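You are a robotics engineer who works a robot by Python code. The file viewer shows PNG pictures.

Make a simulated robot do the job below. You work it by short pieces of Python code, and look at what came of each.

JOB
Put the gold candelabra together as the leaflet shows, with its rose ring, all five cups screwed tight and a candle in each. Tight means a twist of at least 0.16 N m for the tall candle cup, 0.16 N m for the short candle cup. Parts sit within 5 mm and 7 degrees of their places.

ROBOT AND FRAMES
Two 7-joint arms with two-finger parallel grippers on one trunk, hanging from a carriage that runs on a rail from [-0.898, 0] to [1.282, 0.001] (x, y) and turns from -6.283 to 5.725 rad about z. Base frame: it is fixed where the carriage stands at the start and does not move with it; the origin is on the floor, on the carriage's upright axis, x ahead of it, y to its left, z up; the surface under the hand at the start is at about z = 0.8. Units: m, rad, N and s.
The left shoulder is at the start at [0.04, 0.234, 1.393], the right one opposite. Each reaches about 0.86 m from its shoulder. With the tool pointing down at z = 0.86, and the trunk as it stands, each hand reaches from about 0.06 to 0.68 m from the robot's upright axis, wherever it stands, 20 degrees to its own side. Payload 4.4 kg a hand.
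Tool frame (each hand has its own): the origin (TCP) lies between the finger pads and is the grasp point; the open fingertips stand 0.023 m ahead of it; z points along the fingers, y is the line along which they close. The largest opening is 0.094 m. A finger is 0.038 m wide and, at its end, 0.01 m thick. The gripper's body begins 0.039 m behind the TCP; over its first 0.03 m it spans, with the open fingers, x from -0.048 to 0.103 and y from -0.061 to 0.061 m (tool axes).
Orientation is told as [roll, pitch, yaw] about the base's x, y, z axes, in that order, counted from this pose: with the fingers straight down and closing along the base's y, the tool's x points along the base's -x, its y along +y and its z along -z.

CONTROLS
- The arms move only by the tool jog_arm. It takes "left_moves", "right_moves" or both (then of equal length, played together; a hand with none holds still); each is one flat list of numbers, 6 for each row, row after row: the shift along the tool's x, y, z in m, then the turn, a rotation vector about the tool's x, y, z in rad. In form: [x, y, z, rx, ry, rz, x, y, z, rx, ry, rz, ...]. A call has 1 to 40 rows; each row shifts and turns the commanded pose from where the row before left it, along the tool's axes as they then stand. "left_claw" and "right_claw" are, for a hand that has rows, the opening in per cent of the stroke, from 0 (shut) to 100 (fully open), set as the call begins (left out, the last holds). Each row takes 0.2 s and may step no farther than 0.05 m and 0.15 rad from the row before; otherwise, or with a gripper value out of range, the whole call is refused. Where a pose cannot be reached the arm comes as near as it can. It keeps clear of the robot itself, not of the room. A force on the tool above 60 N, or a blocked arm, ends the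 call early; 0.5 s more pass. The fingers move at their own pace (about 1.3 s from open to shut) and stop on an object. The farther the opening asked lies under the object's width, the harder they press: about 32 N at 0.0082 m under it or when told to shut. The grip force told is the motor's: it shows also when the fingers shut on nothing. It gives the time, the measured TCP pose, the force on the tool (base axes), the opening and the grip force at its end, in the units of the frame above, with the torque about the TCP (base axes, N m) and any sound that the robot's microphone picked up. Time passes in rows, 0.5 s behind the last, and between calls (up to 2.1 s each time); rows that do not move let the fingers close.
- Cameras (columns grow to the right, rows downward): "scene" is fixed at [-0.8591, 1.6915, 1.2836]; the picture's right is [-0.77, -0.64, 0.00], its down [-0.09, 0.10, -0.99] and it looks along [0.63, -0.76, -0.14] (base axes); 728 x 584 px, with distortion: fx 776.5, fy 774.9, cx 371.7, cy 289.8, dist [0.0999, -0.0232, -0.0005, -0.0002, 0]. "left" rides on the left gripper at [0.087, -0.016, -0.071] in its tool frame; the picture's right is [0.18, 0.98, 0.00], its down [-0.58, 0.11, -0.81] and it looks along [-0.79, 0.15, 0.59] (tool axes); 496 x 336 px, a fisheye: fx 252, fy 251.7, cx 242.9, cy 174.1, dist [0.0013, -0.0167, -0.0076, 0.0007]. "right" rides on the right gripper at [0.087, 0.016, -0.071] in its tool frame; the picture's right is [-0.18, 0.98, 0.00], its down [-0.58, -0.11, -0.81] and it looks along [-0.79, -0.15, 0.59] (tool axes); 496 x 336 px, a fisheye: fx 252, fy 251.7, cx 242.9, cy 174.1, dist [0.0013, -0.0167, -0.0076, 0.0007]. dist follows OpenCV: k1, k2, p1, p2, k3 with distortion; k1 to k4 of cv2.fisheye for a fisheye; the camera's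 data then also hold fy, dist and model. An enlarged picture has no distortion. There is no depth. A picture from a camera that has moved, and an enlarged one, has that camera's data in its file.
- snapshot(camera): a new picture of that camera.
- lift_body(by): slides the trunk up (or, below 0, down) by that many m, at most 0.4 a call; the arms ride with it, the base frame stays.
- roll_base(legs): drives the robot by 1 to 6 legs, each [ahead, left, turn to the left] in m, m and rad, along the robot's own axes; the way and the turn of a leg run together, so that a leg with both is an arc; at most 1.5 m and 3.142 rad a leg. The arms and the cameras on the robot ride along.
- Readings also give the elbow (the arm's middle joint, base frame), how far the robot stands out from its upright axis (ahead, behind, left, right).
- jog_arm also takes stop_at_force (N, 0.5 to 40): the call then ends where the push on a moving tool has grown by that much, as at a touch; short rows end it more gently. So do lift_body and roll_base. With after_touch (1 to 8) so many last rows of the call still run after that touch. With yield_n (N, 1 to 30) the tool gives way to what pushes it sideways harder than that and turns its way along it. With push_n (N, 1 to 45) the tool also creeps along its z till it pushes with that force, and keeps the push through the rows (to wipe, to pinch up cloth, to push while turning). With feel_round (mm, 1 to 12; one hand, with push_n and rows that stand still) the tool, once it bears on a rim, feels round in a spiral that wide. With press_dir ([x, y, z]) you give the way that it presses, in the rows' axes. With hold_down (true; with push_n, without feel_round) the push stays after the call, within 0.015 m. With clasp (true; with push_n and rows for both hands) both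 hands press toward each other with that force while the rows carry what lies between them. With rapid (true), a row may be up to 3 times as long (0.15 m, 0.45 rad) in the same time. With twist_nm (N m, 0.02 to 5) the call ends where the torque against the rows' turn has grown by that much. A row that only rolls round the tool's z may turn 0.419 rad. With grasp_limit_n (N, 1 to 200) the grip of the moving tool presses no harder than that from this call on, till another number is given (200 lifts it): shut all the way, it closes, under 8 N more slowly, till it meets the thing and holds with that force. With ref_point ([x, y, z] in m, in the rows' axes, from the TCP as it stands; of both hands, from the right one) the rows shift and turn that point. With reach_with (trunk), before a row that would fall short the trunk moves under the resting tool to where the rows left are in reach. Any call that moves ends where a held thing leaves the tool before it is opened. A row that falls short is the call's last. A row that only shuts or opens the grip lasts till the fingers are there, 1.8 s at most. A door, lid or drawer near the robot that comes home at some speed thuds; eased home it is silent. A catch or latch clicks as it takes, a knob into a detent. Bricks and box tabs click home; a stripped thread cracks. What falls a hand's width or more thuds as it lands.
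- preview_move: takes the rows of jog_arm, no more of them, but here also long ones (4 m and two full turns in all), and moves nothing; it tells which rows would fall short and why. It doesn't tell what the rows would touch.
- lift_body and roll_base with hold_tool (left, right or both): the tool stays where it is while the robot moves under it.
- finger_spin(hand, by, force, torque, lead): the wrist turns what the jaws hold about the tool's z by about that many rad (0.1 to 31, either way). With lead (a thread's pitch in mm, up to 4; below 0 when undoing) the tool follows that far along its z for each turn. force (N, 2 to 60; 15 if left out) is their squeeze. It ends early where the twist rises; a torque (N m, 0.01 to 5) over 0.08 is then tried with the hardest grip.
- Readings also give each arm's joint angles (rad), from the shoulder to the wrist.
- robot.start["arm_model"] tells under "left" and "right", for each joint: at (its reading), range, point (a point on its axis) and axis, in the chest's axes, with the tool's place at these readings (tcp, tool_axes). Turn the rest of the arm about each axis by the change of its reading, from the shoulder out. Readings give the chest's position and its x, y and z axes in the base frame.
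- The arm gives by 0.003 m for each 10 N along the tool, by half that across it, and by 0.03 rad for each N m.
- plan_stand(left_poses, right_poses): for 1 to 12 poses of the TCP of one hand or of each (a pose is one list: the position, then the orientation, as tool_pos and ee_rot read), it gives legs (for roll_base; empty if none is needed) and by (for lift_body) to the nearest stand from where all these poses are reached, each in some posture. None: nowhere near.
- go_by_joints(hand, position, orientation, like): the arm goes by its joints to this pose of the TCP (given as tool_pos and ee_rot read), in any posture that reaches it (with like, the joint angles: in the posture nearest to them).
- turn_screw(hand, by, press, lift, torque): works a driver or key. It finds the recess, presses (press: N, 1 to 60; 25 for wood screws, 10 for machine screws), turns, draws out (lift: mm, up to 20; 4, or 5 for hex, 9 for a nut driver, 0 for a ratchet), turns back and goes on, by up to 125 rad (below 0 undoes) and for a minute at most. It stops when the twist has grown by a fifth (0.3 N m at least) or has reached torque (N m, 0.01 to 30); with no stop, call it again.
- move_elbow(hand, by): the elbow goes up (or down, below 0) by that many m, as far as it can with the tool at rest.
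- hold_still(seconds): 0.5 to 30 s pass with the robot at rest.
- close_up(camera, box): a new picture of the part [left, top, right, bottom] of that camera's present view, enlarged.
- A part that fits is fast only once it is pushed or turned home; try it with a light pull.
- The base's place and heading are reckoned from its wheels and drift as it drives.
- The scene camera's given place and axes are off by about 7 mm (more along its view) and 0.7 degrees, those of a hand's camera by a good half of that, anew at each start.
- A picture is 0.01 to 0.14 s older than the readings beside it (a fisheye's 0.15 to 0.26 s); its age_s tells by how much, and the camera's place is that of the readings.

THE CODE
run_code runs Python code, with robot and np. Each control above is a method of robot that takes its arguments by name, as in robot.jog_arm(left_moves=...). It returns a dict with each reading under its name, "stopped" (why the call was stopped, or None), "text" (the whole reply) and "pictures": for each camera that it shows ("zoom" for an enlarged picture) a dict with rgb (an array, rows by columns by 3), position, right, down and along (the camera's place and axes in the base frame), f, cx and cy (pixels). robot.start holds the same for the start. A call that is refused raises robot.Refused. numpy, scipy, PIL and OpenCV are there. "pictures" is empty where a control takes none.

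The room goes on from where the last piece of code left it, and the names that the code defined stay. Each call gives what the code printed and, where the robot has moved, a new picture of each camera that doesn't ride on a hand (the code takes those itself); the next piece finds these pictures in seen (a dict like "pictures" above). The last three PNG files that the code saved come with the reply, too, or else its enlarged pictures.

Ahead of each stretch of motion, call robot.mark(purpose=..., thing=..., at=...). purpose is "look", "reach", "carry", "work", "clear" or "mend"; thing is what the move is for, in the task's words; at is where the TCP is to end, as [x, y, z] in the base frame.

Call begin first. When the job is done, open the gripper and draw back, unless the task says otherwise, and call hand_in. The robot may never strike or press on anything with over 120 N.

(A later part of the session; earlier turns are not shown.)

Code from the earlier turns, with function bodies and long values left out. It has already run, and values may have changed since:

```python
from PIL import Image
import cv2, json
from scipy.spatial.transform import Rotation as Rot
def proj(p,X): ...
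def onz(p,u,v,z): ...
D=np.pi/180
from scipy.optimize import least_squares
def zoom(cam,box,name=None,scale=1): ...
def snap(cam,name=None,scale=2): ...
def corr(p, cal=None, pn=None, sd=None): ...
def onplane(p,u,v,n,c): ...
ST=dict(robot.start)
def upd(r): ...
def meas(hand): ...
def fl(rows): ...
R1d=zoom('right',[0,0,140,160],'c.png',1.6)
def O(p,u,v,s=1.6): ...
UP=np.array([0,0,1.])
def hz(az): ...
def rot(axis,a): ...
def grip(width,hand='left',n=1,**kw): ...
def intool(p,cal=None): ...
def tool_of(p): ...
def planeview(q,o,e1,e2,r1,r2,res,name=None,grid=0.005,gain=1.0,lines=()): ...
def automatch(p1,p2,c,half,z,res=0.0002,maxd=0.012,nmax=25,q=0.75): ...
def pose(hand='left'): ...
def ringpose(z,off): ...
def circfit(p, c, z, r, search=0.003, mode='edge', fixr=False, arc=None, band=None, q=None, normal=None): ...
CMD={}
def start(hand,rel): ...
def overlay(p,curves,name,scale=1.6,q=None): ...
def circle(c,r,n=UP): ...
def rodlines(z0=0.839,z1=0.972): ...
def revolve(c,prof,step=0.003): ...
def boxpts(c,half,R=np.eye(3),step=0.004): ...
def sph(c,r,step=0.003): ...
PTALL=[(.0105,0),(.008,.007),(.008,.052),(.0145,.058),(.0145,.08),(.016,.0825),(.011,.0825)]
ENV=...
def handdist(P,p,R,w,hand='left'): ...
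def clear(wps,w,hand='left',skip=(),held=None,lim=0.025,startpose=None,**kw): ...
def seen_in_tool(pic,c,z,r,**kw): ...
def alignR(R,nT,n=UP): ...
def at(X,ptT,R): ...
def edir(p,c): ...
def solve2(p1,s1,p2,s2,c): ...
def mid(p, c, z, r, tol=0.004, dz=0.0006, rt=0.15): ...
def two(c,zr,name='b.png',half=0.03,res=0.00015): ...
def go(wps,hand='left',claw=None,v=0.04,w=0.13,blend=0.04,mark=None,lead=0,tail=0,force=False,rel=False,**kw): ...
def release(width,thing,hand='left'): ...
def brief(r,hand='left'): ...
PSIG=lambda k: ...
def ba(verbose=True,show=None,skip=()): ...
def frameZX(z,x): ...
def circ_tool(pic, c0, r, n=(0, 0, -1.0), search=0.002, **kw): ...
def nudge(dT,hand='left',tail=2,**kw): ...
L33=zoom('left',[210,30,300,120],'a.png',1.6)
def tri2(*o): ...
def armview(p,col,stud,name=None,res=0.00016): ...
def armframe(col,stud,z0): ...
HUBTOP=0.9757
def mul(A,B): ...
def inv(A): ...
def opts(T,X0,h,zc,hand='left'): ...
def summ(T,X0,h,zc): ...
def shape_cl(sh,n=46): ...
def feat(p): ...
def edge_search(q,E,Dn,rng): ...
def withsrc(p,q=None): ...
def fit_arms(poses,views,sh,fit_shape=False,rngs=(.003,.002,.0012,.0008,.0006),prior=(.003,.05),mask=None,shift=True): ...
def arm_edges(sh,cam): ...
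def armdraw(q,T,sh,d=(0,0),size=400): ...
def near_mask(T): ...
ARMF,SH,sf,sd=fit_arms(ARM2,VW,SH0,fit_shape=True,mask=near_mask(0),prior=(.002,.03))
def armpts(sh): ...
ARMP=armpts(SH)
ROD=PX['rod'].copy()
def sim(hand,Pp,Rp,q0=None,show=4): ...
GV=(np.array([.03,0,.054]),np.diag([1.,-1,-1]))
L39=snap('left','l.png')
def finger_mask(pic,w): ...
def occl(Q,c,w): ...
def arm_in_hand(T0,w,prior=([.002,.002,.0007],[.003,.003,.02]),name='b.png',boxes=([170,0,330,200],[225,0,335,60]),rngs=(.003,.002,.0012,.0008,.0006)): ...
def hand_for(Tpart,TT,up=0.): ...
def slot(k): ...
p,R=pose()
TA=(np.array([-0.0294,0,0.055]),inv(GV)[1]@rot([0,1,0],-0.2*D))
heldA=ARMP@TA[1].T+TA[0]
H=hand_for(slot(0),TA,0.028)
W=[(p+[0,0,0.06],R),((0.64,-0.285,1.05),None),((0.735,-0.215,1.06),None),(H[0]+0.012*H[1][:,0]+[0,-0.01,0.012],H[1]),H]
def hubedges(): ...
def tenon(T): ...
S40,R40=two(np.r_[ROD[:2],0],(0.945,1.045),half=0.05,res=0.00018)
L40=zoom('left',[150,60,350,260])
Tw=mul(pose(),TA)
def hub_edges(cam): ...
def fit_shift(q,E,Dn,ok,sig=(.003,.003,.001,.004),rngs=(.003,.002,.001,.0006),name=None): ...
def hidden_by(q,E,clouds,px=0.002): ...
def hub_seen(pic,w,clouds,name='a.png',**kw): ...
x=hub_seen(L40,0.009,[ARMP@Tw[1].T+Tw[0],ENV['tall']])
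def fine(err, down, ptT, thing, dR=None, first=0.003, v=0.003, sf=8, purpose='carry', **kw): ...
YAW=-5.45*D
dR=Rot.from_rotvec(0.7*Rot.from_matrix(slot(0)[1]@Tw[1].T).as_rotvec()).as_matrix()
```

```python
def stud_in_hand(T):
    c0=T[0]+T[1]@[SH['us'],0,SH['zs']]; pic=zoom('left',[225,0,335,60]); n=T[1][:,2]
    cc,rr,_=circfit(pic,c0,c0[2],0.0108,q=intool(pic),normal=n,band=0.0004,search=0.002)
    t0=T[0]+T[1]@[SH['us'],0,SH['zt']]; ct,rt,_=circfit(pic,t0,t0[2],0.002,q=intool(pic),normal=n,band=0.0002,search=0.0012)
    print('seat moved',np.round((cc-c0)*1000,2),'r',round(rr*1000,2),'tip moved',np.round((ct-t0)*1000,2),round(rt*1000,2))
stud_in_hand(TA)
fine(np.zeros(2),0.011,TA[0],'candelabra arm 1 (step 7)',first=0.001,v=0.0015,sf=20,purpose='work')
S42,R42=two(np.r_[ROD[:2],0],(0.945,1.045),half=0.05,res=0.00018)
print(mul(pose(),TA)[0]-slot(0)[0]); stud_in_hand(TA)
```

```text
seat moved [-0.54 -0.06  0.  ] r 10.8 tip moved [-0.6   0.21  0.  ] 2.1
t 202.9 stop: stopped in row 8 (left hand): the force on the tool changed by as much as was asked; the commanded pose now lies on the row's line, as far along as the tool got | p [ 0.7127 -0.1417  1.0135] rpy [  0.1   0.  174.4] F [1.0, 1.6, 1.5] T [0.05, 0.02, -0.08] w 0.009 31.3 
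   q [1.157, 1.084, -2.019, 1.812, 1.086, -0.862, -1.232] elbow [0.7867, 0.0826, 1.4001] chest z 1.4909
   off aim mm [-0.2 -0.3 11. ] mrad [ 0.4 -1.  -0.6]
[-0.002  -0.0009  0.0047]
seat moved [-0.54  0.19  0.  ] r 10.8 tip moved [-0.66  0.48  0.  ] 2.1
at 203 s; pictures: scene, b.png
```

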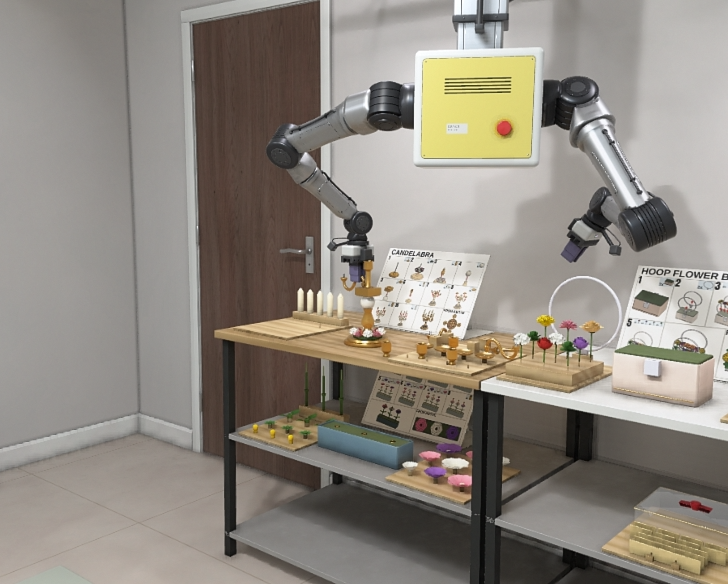

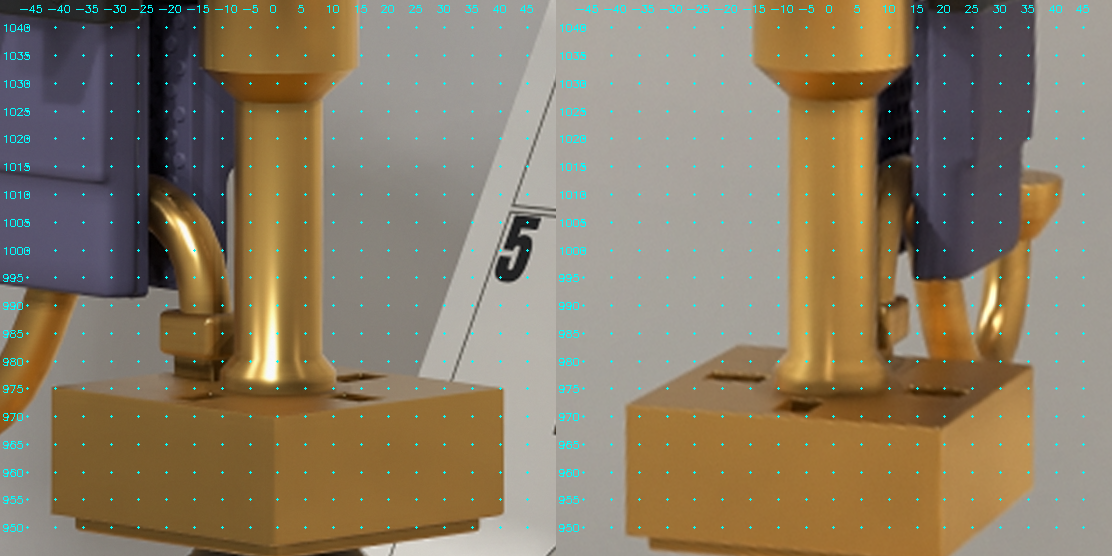

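```python
q=corr(L33); top=onz(q,*O(L33,335,262)[1:],HUBTOP); u2=hz(175*D)
print('inner edge',top, 'floor',onplane(q,*O(L33,343,139)[1:],u2,u2@top+0.0003))
a=onz(q,*O(L33,321,135)[1:],HUBTOP-0.022); b=onz(q,*O(L33,366,141)[1:],HUBTOP-0.022); print(a,b,np.linalg.norm(a-b))
Image.fromarray(L33['rgb'][60:180,170:270]).resize((700,840),Image.BICUBIC).point(lambda v:min(255,v*2)).save('a.png')
s=snap('scene'); Zs=zoom('scene',[350,275,380,299],'b.png')
i1=Image.fromarray(R1d['rgb'][150:290,330:440]).resize((660,840),Image.BICUBIC); i2=Image.fromarray(L39['rgb'][100:230,330:420]).resize((580,840),Image.BICUBIC)
Image.fromarray(np.hstack([np.array(i1),np.array(i2)])).save('c.png')
```

```text
inner edge [ 0.6538 -0.1363  0.9757] floor [ 0.6536 -0.1353  0.9527]
[ 0.6531 -0.1375  0.9537] [ 0.6532 -0.1332  0.9537] 0.004329953087229747
at 203 s; pictures: a.png, b.png, c.png
```

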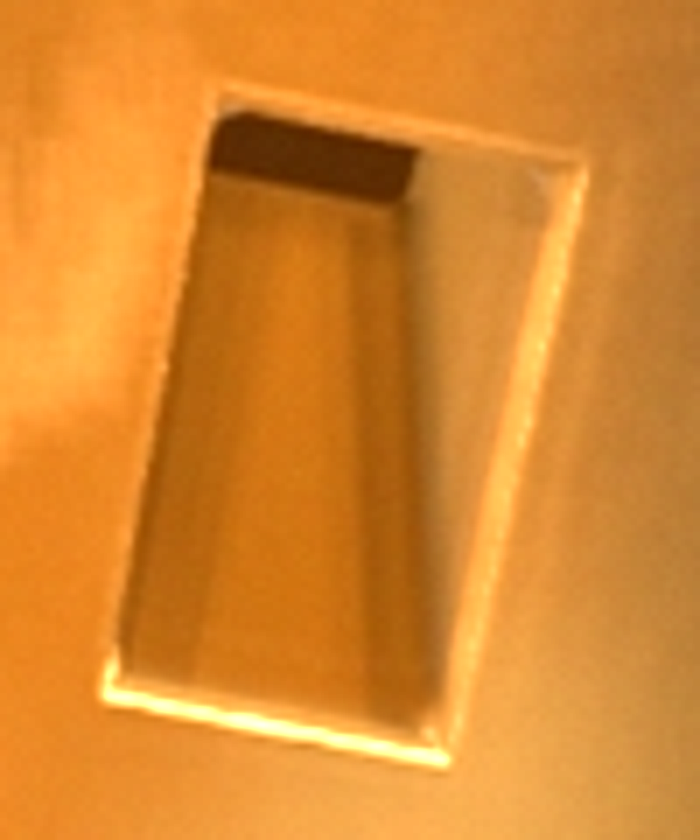

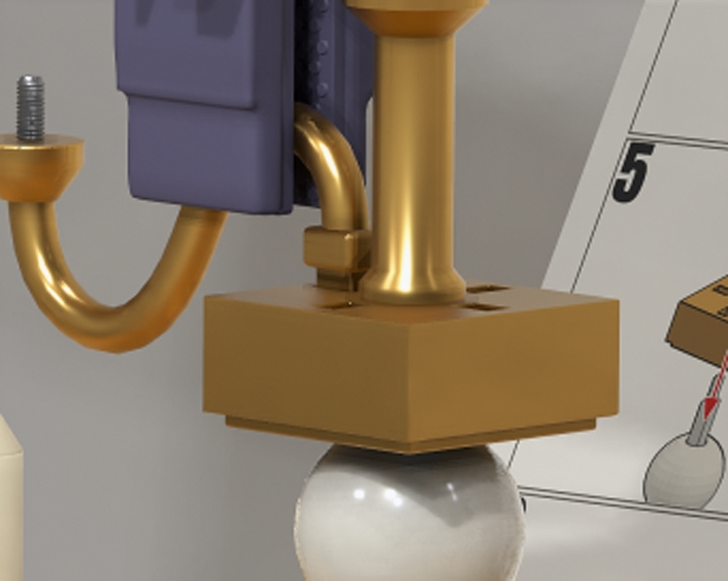

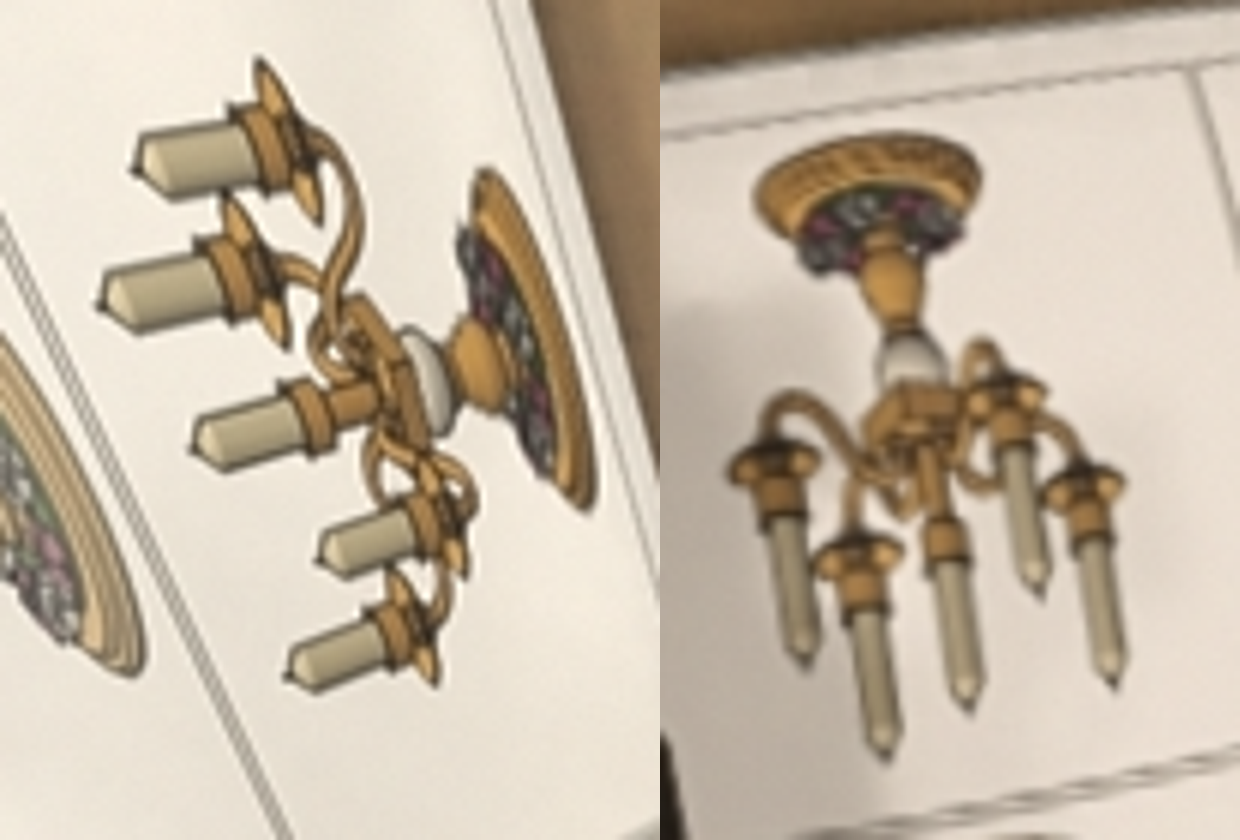

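```python
def press(n,rows=6,thing='',dz=0.005,**kw):
    robot.mark(purpose='work',thing=thing,at=[float(a) for a in np.array(ST['left_tool_pos'])-[0,0,dz]])
    r=upd(robot.jog_arm(left_moves=[0.]*6*rows,push_n=n,**kw)); CMD['left']=None; brief(r); print(r['text'][r['text'].find('chest axes'):].split('\n',1)[-1]); return r
press(30,8,'candelabra arm 1 (step 7)')
Zs=zoom('scene',[345,272,381,301],'b.png')
print(mul(pose(),TA)[0]-slot(0)[0]); stud_in_hand(TA)
```

```text
t 204.8 stop:  | p [ 0.7125 -0.1419  1.0125] rpy [  0.3  -0.5 174.2] F [-5.8, 5.9, 31.0] T [0.1, 0.25, -0.09] w 0.009 32.2 
   q [1.152, 1.084, -2.014, 1.806, 1.096, -0.852, -1.243] elbow [0.7866, 0.0862, 1.3967] chest z 1.491
    {'left_mean force': [-4.64, 5.5, 25.35]}
chest axes: [[0.4968, -0.8679, 0.0001], [0.8679, 0.4967, 0.001], [-0.0009, -0.0004, 1.0]]
[-0.0026 -0.0012  0.004 ]
seat moved [-0.6   1.33  0.  ] r 10.8 tip moved [-1.17  1.26  0.  ] 2.1
at 205 s; pictures: scene, b.png
```

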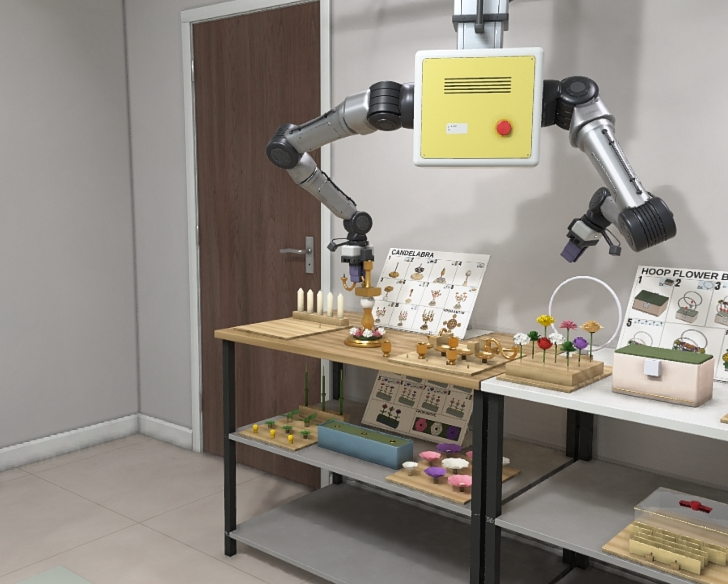

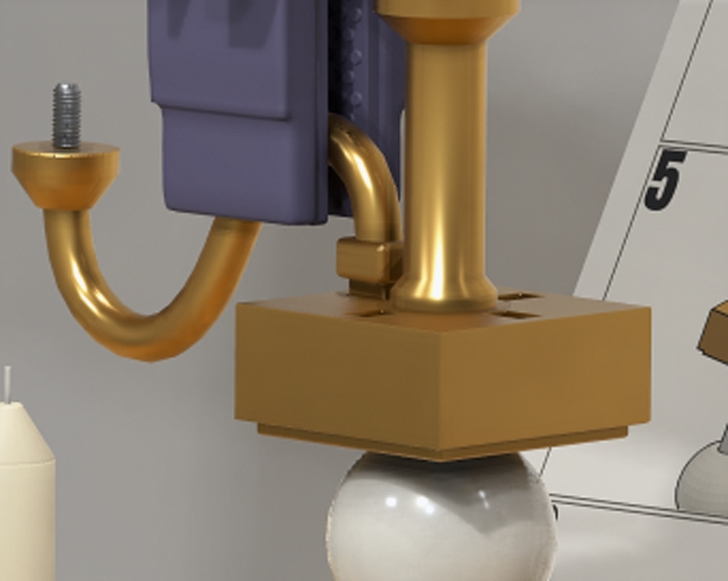

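```python
r=upd(robot.hold_still(seconds=0.5)); brief(r)
Zs=zoom('scene',[335,264,385,304]); 
def armside(p,k,zr=(0.945,1.04),res=0.00015,ur=(-.025,.115)):
    T=slot(k); return planeview(corr(p),np.r_[T[0][:2],0],T[1][:,0],(0,0,-1),ur,(-zr[1],-zr[0]),res)
Image.fromarray(armside(Zs,0)).save('a.png')
Image.fromarray(armside(S40,0,(0.97,1.03),0.00008,(-.03,.03))).save('b.png')
```

```text
t 205.3 stop:  | p [ 0.7125 -0.1418  1.0124] rpy [  0.3  -0.5 174.2] F [-6.1, 6.5, 30.1] T [0.05, 0.34, -0.13] w 0.009 31.8 
   q [1.152, 1.084, -2.014, 1.806, 1.096, -0.852, -1.244] elbow [0.7866, 0.0862, 1.3967] chest z 1.4909
    {'left_mean force': [-5.6, 6.44, 30.91]}
at 205 s; pictures: scene, a.png, b.png
```

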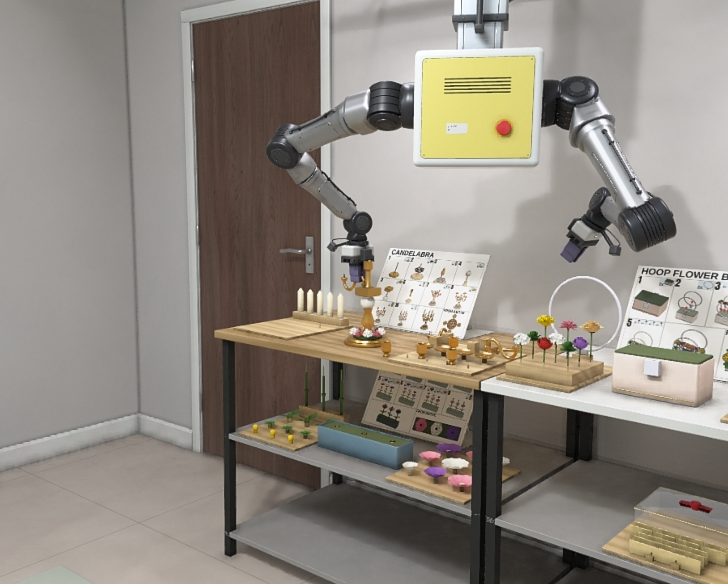

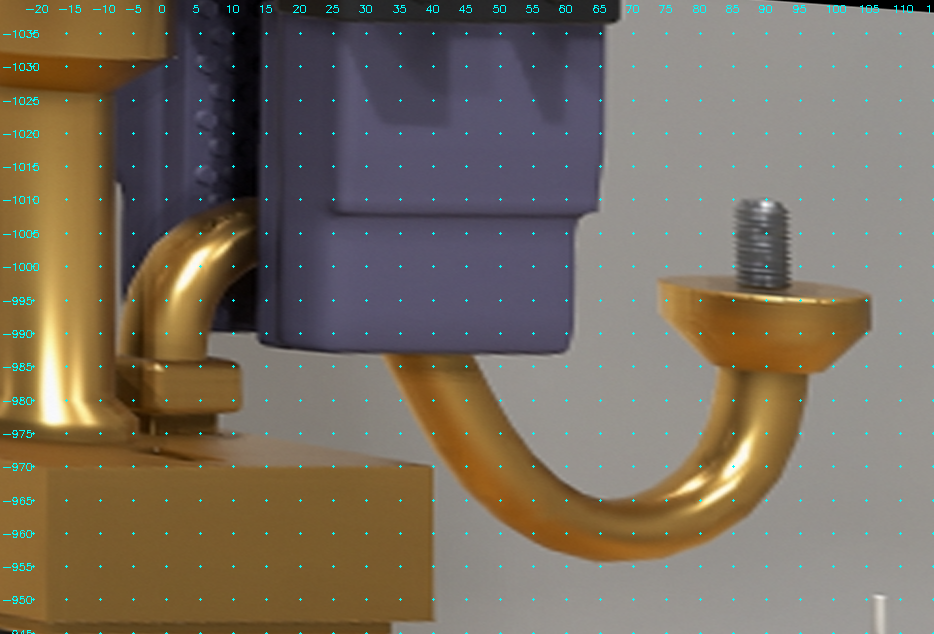

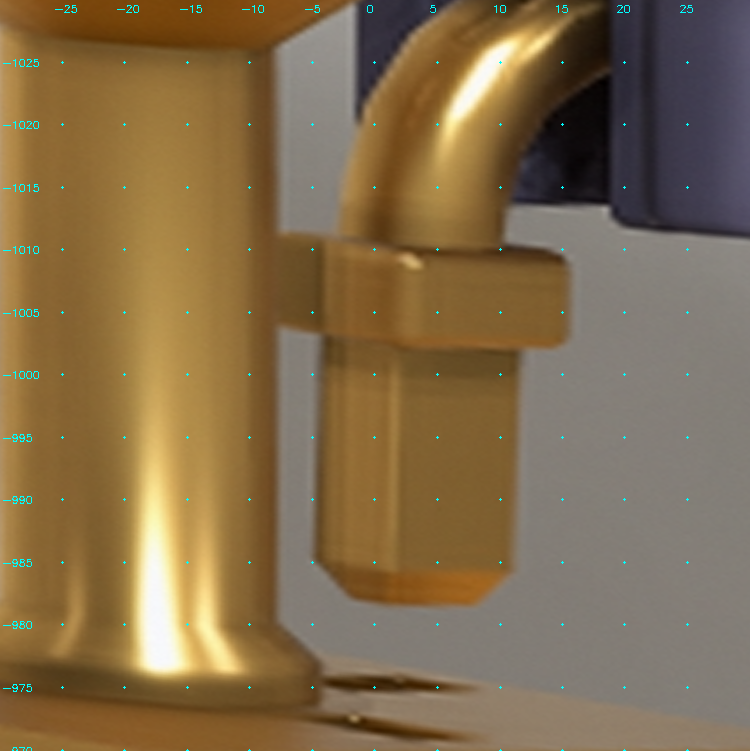

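```python
robot.mark(purpose='mend',thing='candelabra arm 1 (step 7)',at=[float(a) for a in np.array(ST['left_tool_pos'])+[0,0,0.001]])
r=upd(robot.jog_arm(left_moves=[0,0,-0.003,0,0,0]*3+[0.]*18)); brief(r)
print(mul(pose(),TA)[0]-slot(0)[0]); stud_in_hand(TA)
Zs=zoom('scene',[335,264,385,304]); Image.fromarray(armside(Zs,0)).save('a.png')
S43,R43=two(np.r_[ROD[:2],0],(0.945,1.045),half=0.05,res=0.00018)
```

```text
t 206.6 stop:  | p [ 0.7118 -0.1418  1.0113] rpy [  0.1  -0.5 174.6] F [-1.7, 1.1, 5.8] T [-0.04, 0.18, -0.06] w 0.009 31.7 
   q [1.152, 1.086, -2.011, 1.806, 1.098, -0.859, -1.243] elbow [0.7912, 0.0868, 1.397] chest z 1.4912
    {'left_mean force': [-1.46, 1.49, 5.23]}
[-0.0034 -0.0011  0.0028]
seat moved [-0.67  1.4   0.  ] r 10.8 tip moved [-1.32  1.38  0.  ] 2.1
at 207 s; pictures: scene, a.png, b.png
```

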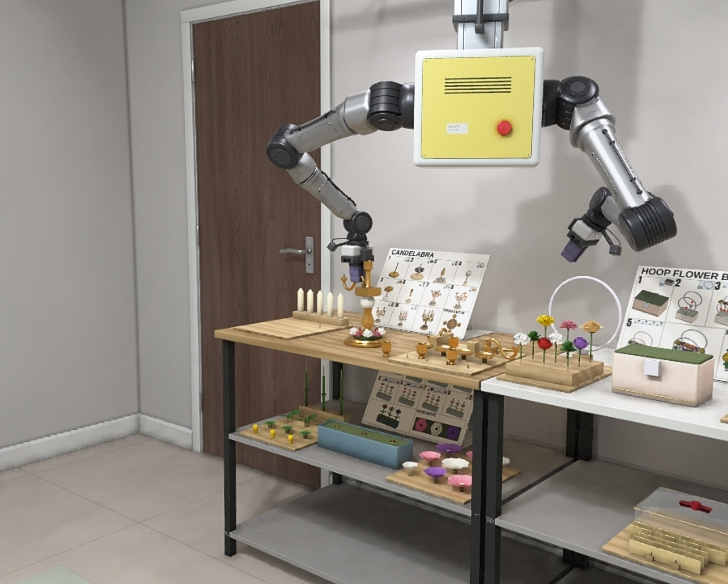

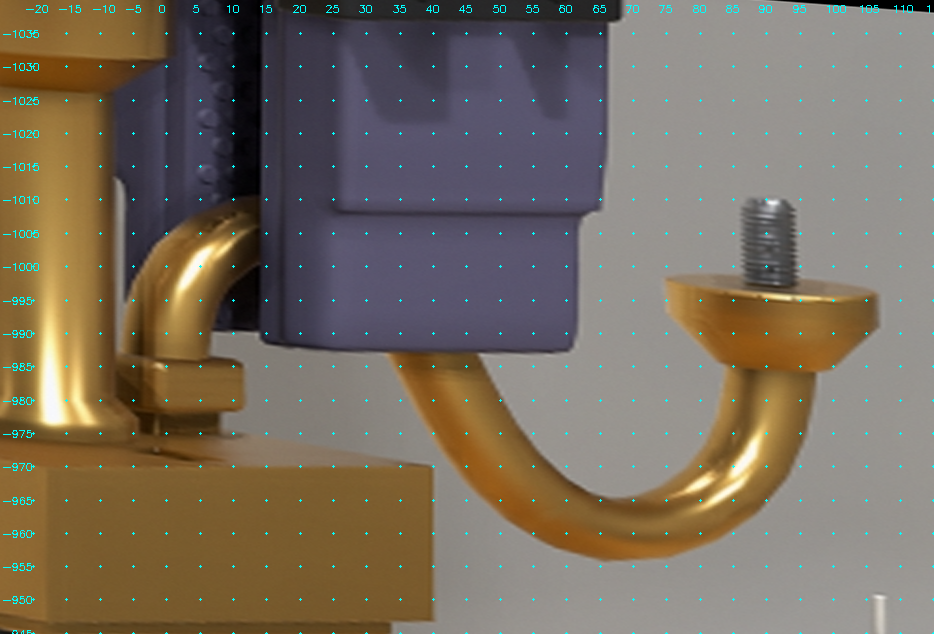

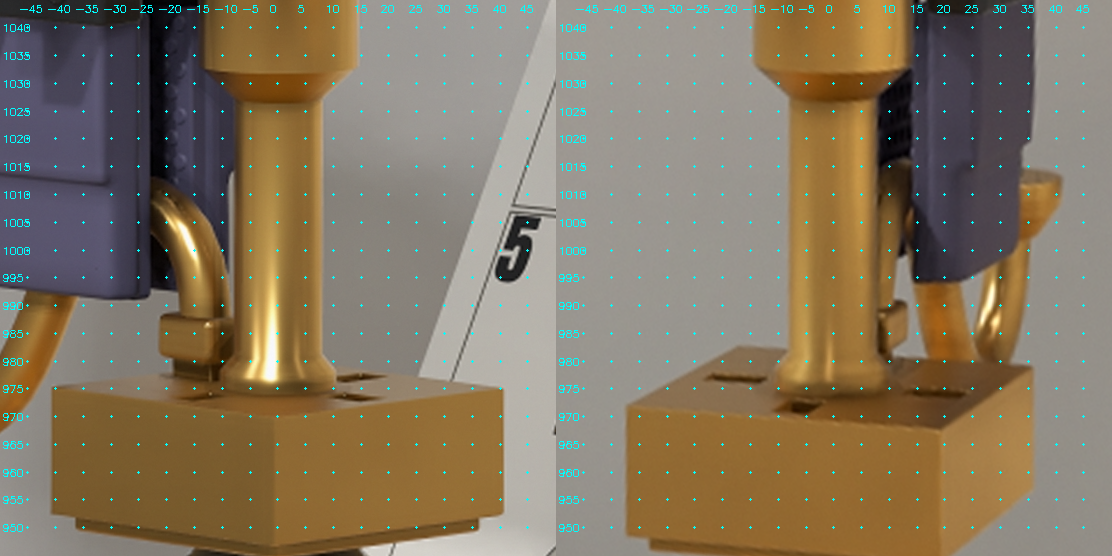

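```python
def wrench(r=None):
    r=ST if r is None else r
    return np.array(r.get('left_mean force',r['left_ft_force']),float),np.array(r['left_torque'],float)
def wstep(dp,dth,n=2,tail=3,**kw):
    # a small step of the aim, given in base axes
    R=meas('left')[1]; row=np.r_[R.T@dp,R.T@dth]/n
    ST.pop('left_mean force',None); r=upd(robot.jog_arm(left_moves=fl(np.vstack([np.tile(row,(n,1)),np.zeros((tail,6))])),**kw)); CMD['left']=None
    return r
def slot_load(TT):
    F,T=wrench(); R=meas('left')[1]; rr=R@(TT[0]+TT[1]@[0,0,0.010]); return F,T-np.cross(rr,F)
robot.mark(purpose='work',thing='candelabra arm 1 (step 7)',at=[float(a) for a in np.array(ST['left_tool_pos'])-[0,0,0.004]])
F,M=slot_load(TA); print(F,M); v0=slot(0)[1][:,1]
r=wstep(np.array([-0.0005,0.0005,-0.0035]),-0.018*v0); F,M=slot_load(TA); brief(r); print(F,M,r['text'][r['text'].find('chest axes'):].split('\n',1)[-1])
stud_in_hand(TA); Zs=zoom('scene',[335,264,385,304]); Image.fromarray(armside(Zs,0)).save('a.png')
```

```text
[-1.46  1.49  5.23] [-0.121  -0.0407 -0.0197]
t 207.7 stop:  | p [ 0.7123 -0.1425  1.012 ] rpy [  0.3  -0.2 174.6] F [-0.4, 0.7, 12.8] T [0.12, 0.77, -0.05] w 0.009 32.2 
   q [1.15, 1.086, -2.011, 1.81, 1.089, -0.855, -1.236] elbow [0.7912, 0.0868, 1.397] chest z 1.4912
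    {'left_mean force': [0.12, 1.92, 12.55]}
[ 0.12  1.92 12.55] [0.0021 0.4056 0.0069] chest axes: [[0.4967, -0.8679, 0.0002], [0.8679, 0.4967, 0.0006], [-0.0006, -0.0001, 1.0]]
seat moved [-0.67  1.33  0.  ] r 10.8 tip moved [-1.32  1.35  0.  ] 2.1
at 208 s; pictures: scene, a.png
```

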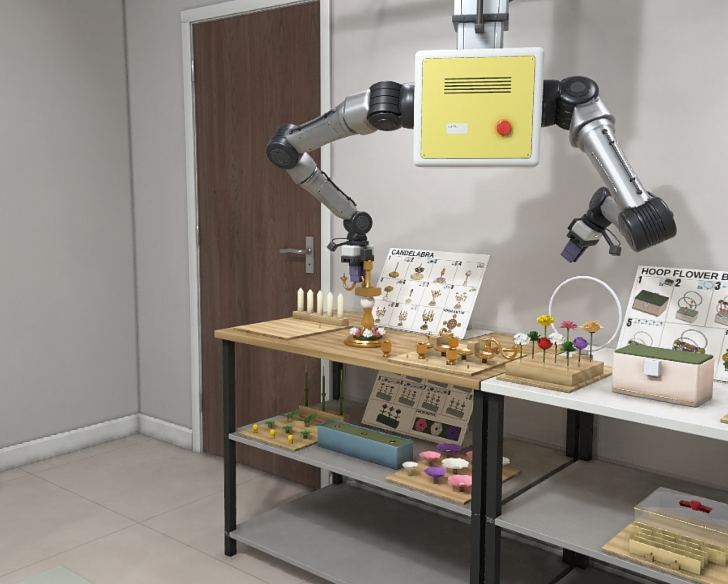

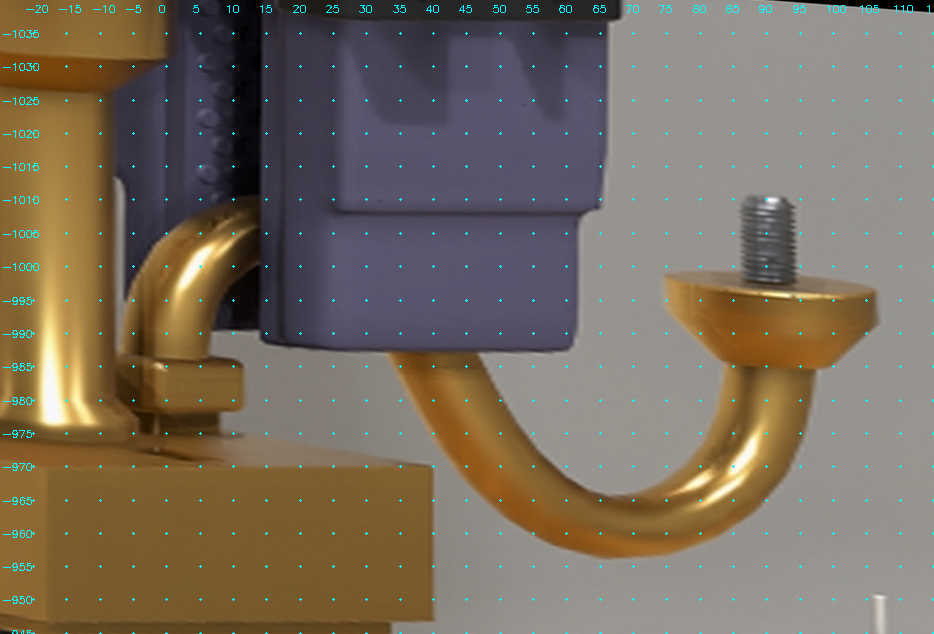

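```python
r=wstep(np.array([-0.0006,0.0008,-0.0045]),-0.002*v0,n=3); F,M=slot_load(TA); brief(r); print(F,M,r['text'][r['text'].find('chest axes'):].split('\n',1)[-1])
stud_in_hand(TA); Zs=zoom('scene',[335,264,385,304]); Image.fromarray(armside(Zs,0)).save('a.png')
```

```text
t 209.0 stop:  | p [ 0.7136 -0.1429  1.0124] rpy [  0.4  -0.5 174.6] F [0.2, 2.6, 25.0] T [0.24, 0.96, -0.05] w 0.009 32.5 
   q [1.147, 1.086, -2.009, 1.808, 1.094, -0.853, -1.239] elbow [0.7912, 0.0868, 1.397] chest z 1.4905
    {'left_mean force': [-0.31, 2.35, 24.96]}
[-0.31  2.35 24.96] [0.0717 0.2062 0.0189] chest axes: [[0.4967, -0.8679, 0.0007], [0.8679, 0.4967, 0.0011], [-0.0013, 0.0001, 1.0]]
seat moved [-0.67  1.33  0.  ] r 10.8 tip moved [-1.32  1.35  0.  ] 2.1
at 209 s; pictures: scene, a.png
```

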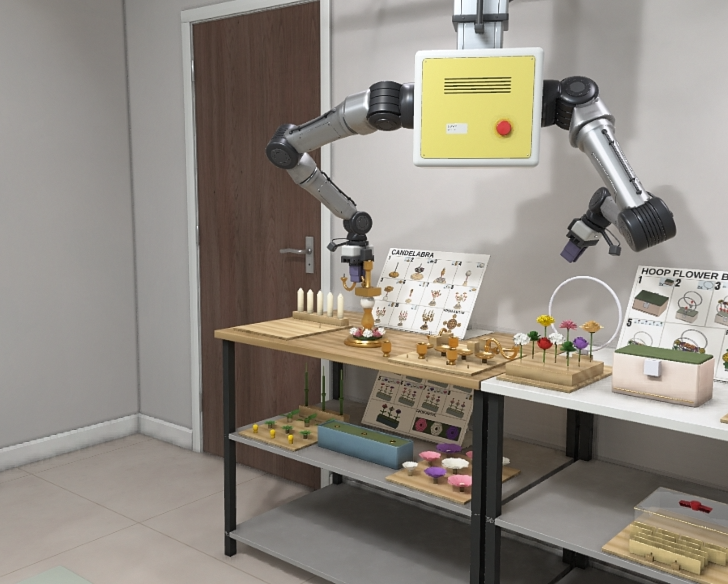

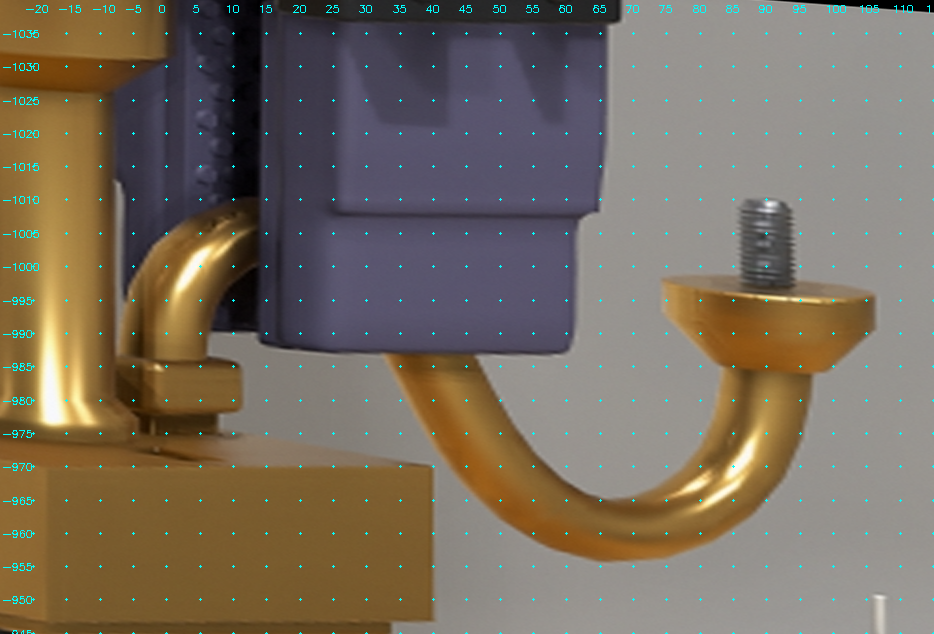

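```python
import inspect
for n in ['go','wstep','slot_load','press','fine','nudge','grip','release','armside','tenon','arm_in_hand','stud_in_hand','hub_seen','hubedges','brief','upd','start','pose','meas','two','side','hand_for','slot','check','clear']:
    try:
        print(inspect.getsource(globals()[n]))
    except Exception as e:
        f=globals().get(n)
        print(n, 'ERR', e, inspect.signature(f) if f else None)
```

```text
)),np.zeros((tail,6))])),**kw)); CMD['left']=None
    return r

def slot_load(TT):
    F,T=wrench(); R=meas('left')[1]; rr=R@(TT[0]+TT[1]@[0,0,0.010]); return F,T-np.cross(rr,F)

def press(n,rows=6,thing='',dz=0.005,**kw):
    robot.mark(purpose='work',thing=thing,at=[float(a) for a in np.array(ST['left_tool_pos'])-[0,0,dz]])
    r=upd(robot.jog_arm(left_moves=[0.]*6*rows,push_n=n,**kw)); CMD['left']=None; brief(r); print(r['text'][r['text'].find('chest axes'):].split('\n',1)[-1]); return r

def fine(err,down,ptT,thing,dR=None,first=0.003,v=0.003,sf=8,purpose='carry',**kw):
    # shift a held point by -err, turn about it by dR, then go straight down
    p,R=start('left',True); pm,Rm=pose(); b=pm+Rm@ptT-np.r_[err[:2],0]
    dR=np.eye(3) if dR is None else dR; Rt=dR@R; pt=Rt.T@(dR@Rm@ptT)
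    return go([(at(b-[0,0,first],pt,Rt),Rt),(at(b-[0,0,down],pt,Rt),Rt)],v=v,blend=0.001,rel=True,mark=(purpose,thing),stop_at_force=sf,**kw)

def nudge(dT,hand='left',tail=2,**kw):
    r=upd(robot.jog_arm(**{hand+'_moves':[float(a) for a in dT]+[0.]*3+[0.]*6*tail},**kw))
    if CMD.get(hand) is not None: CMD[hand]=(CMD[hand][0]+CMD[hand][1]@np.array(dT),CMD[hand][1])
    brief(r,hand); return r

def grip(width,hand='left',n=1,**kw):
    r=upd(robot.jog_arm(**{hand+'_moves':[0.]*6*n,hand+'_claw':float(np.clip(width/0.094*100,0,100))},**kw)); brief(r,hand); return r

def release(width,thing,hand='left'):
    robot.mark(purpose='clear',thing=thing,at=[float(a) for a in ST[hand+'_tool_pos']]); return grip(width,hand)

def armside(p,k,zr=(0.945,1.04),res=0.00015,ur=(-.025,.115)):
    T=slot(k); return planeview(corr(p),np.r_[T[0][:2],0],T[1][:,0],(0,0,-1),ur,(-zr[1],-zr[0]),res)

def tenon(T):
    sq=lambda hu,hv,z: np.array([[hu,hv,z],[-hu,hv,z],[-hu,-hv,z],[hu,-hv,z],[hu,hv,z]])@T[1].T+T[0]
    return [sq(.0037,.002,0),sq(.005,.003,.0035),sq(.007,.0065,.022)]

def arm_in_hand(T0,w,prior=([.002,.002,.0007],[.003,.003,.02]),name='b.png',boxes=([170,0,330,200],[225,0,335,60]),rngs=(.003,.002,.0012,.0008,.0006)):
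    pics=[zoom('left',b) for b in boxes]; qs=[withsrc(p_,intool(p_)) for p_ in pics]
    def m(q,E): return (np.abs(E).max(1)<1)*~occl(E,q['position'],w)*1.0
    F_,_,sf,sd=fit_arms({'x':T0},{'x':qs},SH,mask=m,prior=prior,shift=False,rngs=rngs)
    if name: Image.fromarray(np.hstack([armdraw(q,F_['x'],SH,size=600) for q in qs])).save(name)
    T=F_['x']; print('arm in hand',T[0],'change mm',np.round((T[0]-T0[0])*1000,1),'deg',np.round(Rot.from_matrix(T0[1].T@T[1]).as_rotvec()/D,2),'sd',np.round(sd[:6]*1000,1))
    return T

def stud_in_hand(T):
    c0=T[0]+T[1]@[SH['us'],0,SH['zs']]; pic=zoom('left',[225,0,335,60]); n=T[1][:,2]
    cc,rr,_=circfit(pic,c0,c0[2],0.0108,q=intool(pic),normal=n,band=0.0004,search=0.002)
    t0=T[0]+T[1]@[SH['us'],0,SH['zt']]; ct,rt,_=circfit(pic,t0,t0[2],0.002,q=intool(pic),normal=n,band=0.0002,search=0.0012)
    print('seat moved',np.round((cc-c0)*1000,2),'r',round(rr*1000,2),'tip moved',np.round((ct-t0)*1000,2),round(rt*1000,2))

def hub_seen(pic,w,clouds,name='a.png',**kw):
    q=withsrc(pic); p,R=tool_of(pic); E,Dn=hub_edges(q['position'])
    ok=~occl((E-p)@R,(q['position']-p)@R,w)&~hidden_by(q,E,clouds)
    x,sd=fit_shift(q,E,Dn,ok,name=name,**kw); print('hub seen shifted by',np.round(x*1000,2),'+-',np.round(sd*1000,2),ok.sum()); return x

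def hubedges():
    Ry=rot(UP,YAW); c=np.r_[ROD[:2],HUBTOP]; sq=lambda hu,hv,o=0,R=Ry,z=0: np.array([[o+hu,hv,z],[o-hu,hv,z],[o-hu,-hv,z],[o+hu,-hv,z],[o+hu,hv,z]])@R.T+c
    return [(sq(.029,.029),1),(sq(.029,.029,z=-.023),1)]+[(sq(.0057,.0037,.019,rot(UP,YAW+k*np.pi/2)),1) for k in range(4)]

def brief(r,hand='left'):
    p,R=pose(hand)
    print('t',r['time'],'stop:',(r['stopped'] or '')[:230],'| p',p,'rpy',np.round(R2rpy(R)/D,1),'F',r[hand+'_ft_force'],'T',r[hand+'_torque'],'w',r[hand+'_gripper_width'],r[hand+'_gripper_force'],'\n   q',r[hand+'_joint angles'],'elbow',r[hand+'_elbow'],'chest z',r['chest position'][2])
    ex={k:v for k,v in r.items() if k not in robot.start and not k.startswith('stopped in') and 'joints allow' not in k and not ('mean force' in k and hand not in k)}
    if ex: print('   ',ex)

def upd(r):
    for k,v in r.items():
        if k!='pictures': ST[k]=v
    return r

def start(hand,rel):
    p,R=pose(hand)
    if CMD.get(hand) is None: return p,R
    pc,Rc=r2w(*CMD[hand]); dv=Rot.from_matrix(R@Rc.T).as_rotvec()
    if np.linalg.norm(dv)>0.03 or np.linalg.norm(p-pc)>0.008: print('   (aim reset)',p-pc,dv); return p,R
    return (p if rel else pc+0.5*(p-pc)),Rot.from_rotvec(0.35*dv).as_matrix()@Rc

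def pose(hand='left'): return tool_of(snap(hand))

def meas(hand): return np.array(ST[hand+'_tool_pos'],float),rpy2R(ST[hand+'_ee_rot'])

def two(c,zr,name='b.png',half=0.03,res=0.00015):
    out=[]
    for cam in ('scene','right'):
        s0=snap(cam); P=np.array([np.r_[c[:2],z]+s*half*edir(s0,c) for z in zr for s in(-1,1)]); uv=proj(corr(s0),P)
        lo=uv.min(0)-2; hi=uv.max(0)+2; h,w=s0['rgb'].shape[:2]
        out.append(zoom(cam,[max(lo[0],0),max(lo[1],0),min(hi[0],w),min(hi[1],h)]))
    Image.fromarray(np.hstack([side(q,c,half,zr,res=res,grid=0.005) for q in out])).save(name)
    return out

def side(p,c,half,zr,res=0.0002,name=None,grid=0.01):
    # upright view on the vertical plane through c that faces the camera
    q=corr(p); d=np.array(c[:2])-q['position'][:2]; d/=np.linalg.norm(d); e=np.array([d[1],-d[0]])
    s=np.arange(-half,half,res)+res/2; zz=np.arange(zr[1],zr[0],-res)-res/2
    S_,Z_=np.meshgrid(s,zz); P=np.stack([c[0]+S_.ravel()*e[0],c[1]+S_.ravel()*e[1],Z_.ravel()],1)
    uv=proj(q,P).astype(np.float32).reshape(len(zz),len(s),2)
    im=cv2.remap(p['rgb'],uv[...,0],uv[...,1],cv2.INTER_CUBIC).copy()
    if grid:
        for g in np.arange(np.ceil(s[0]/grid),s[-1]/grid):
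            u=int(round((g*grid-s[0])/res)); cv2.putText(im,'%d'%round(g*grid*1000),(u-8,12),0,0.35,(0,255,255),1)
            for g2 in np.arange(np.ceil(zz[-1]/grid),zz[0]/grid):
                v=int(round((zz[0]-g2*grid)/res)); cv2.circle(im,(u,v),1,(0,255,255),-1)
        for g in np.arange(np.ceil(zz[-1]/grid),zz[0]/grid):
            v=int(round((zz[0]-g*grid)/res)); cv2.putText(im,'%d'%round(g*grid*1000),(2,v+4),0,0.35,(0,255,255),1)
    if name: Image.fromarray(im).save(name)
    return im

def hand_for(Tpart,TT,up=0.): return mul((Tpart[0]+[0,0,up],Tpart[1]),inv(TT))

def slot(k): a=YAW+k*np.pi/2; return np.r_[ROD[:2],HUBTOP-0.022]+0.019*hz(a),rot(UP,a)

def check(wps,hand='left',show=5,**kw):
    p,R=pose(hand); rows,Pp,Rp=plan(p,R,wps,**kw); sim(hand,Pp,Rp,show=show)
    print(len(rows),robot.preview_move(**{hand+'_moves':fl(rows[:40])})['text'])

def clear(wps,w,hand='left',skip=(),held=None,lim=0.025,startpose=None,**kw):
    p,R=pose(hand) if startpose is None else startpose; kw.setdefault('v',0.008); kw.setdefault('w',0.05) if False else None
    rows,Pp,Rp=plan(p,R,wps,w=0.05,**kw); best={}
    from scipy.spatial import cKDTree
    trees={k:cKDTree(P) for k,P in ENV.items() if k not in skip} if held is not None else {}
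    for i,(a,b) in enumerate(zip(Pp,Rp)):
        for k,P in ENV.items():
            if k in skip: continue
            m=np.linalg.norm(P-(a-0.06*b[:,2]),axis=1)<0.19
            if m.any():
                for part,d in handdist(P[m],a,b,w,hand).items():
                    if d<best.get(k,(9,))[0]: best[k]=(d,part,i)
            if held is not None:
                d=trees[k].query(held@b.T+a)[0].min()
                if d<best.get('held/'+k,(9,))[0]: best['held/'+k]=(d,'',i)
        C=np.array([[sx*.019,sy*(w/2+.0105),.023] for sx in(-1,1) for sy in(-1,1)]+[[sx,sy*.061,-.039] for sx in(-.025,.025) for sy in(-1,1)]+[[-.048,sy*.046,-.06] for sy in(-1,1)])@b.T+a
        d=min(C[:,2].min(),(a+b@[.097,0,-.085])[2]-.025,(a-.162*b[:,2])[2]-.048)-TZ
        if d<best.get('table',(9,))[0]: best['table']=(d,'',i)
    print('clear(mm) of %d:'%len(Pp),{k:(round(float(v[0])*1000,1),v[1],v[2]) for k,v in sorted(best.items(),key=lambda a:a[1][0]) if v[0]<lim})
at 209 s; pictures: none, as the robot has not moved
```

```python
s=snap('scene'); r_=snap('right'); l_=snap('left')
uv=proj(corr(s),np.array([[ROD[0],ROD[1],0.99]]))[0]; print(uv)
z1=zoom('scene',[uv[0]-55,uv[1]-45,uv[0]+55,uv[1]+45])
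uv=proj(corr(r_),np.array([[ROD[0],ROD[1],0.99]]))[0]; print(uv)
z2=zoom('right',[uv[0]-45,uv[1]-40,uv[0]+45,uv[1]+40])
Image.fromarray(z1['rgb']).save('a.png'); Image.fromarray(z2['rgb']).save('b.png'); Image.fromarray(l_['rgb']).resize((992,672)).save('c.png')
import os; print(os.listdir('.'))
```

```text
368.0193080712697
Traceback (most recent call last):
  File "code104", line 3, in <module>
    z1=zoom('scene',[uv[0]-55,uv[1]-45,uv[0]+55,uv[1]+45])
                     ~~^^^
IndexError: invalid index to scalar variable.
at 209 s; pictures: none, as the robot has not moved
```

```python
s=snap('scene'); r_=snap('right'); l_=snap('left')
uv=proj(corr(s),np.array([ROD[0],ROD[1],0.99])); print(uv)
z1=zoom('scene',[uv[0]-55,uv[1]-45,uv[0]+55,uv[1]+45])
uv=proj(corr(r_),np.array([ROD[0],ROD[1],0.99])); print(uv)
z2=zoom('right',[uv[0]-45,uv[1]-40,uv[0]+45,uv[1]+40])
Image.fromarray(z1['rgb']).save('a.png'); Image.fromarray(z2['rgb']).save('b.png'); Image.fromarray(l_['rgb']).resize((992,672)).save('c.png')
import os; print(os.listdir('.'))
```

```text
[368.0193 282.6815]
[332.3875 123.6324]
['now.json', '.link', 'r.png', 'leaf.png', '.new', 'a.png', '.mark', 'c.png', '.shown', 'l.png', 'printed.txt', 'pics', 'b.png']
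at 209 s; pictures: a.png, b.png, c.png
```

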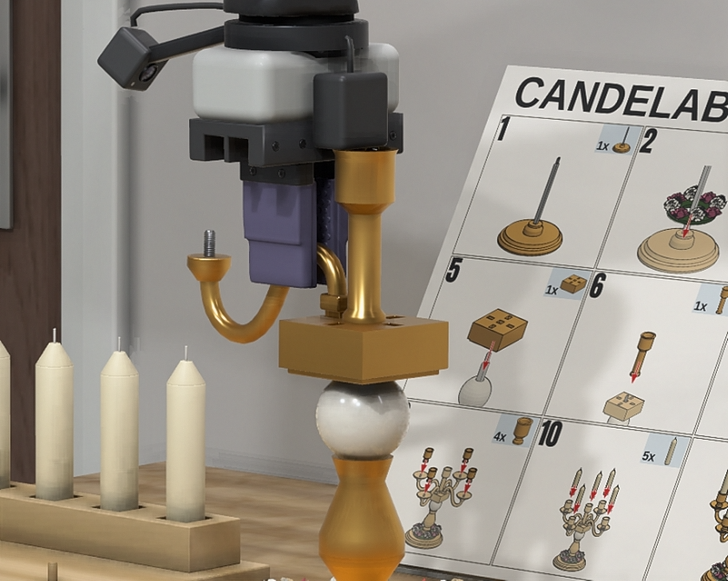

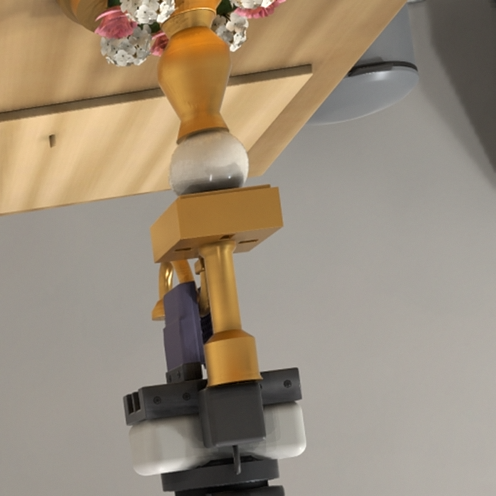

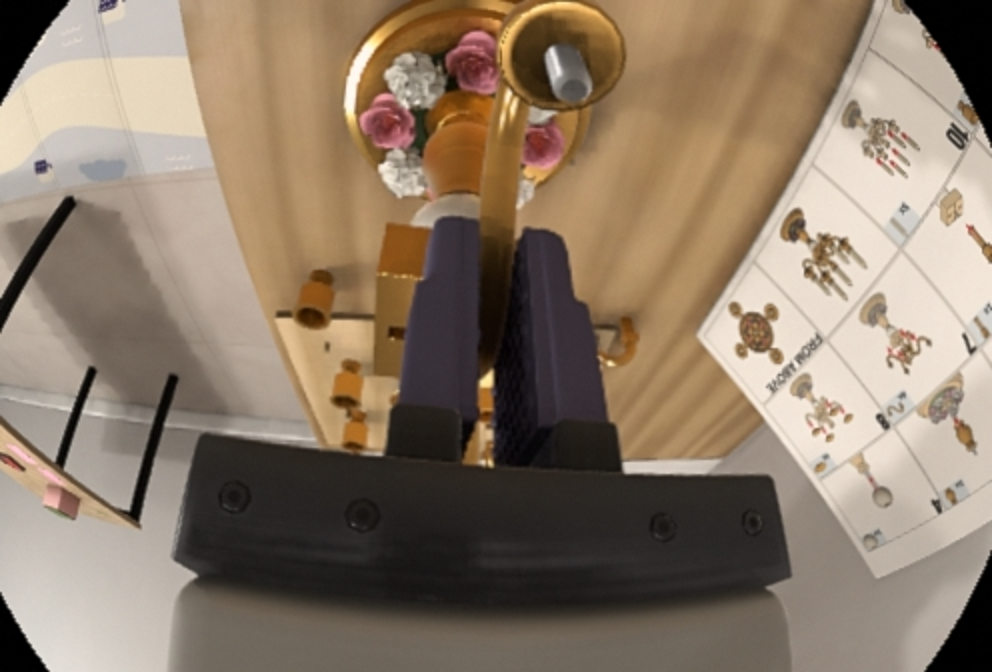

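View leaf.png

```text
The path leaf.png is not an absolute path, it should start with `/`. Maybe you meant /leaf.png?
```

```python
print(os.getcwd())
uv=proj(corr(s),np.array([ROD[0]+0.019,ROD[1],0.98])); 
z1=zoom('scene',[uv[0]-14,uv[1]-12,uv[0]+14,uv[1]+12])
Image.fromarray(z1['rgb']).save('a.png')
z3=zoom('left',[400,130,496,250]); Image.fromarray(np.rot90(z3['rgb'],2)).resize((800,1000)).save('b.png')
Image.open('leaf.png').save('c.png')
print(ST['text'] if 'text' in ST else '')
```

```text
/workdir/runs/start0
time: 209.0
left_tool_pos: [0.7134, -0.1426, 1.0122]
left_ee_rot: [0.007, -0.007, 3.046]
left_ft_force: [0.2, 2.6, 25.0]
left_mean force: [-0.31, 2.35, 24.96]
left_torque: [0.24, 0.96, -0.05]
left_gripper_width: 0.009
left_gripper_force: 32.5
left_joint angles: [1.147, 1.086, -2.009, 1.808, 1.094, -0.853, -1.239]
left_elbow: [0.7912, 0.0868, 1.397]
right_tool_pos: [0.0863, -0.3191, 1.1092]
right_ee_rot: [0.003, -0.61, -0.009]
right_ft_force: [-0.1, -0.3, 0.1]
right_mean force: [0.08, -0.21, 0.27]
right_torque: [-0.01, 0.0, 0.0]
right_gripper_width: 0.0147
right_gripper_force: 0.0
right_joint angles: [-0.67, 0.403, 0.206, 2.445, 0.909, -1.374, -0.857]
right_elbow: [-0.2092, -0.0624, 1.206]
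left joints allow a turn about the tool's z of: [1.92, -4.363]
trunk travel left (down, up): [-0.628, 0.142]
robot x, y, heading: [0.2015, 0.0006, -1.056]
stands out: [0.435, 0.215, 0.632, 0.457]
chest position: [0.2021, 0.0008, 1.4905]
chest axes: [[0.4967, -0.8679, 0.0007], [0.8679, 0.4967, 0.0011], [-0.0013, 0.0001, 1.0]]
at 209 s; pictures: a.png, b.png, c.png
```

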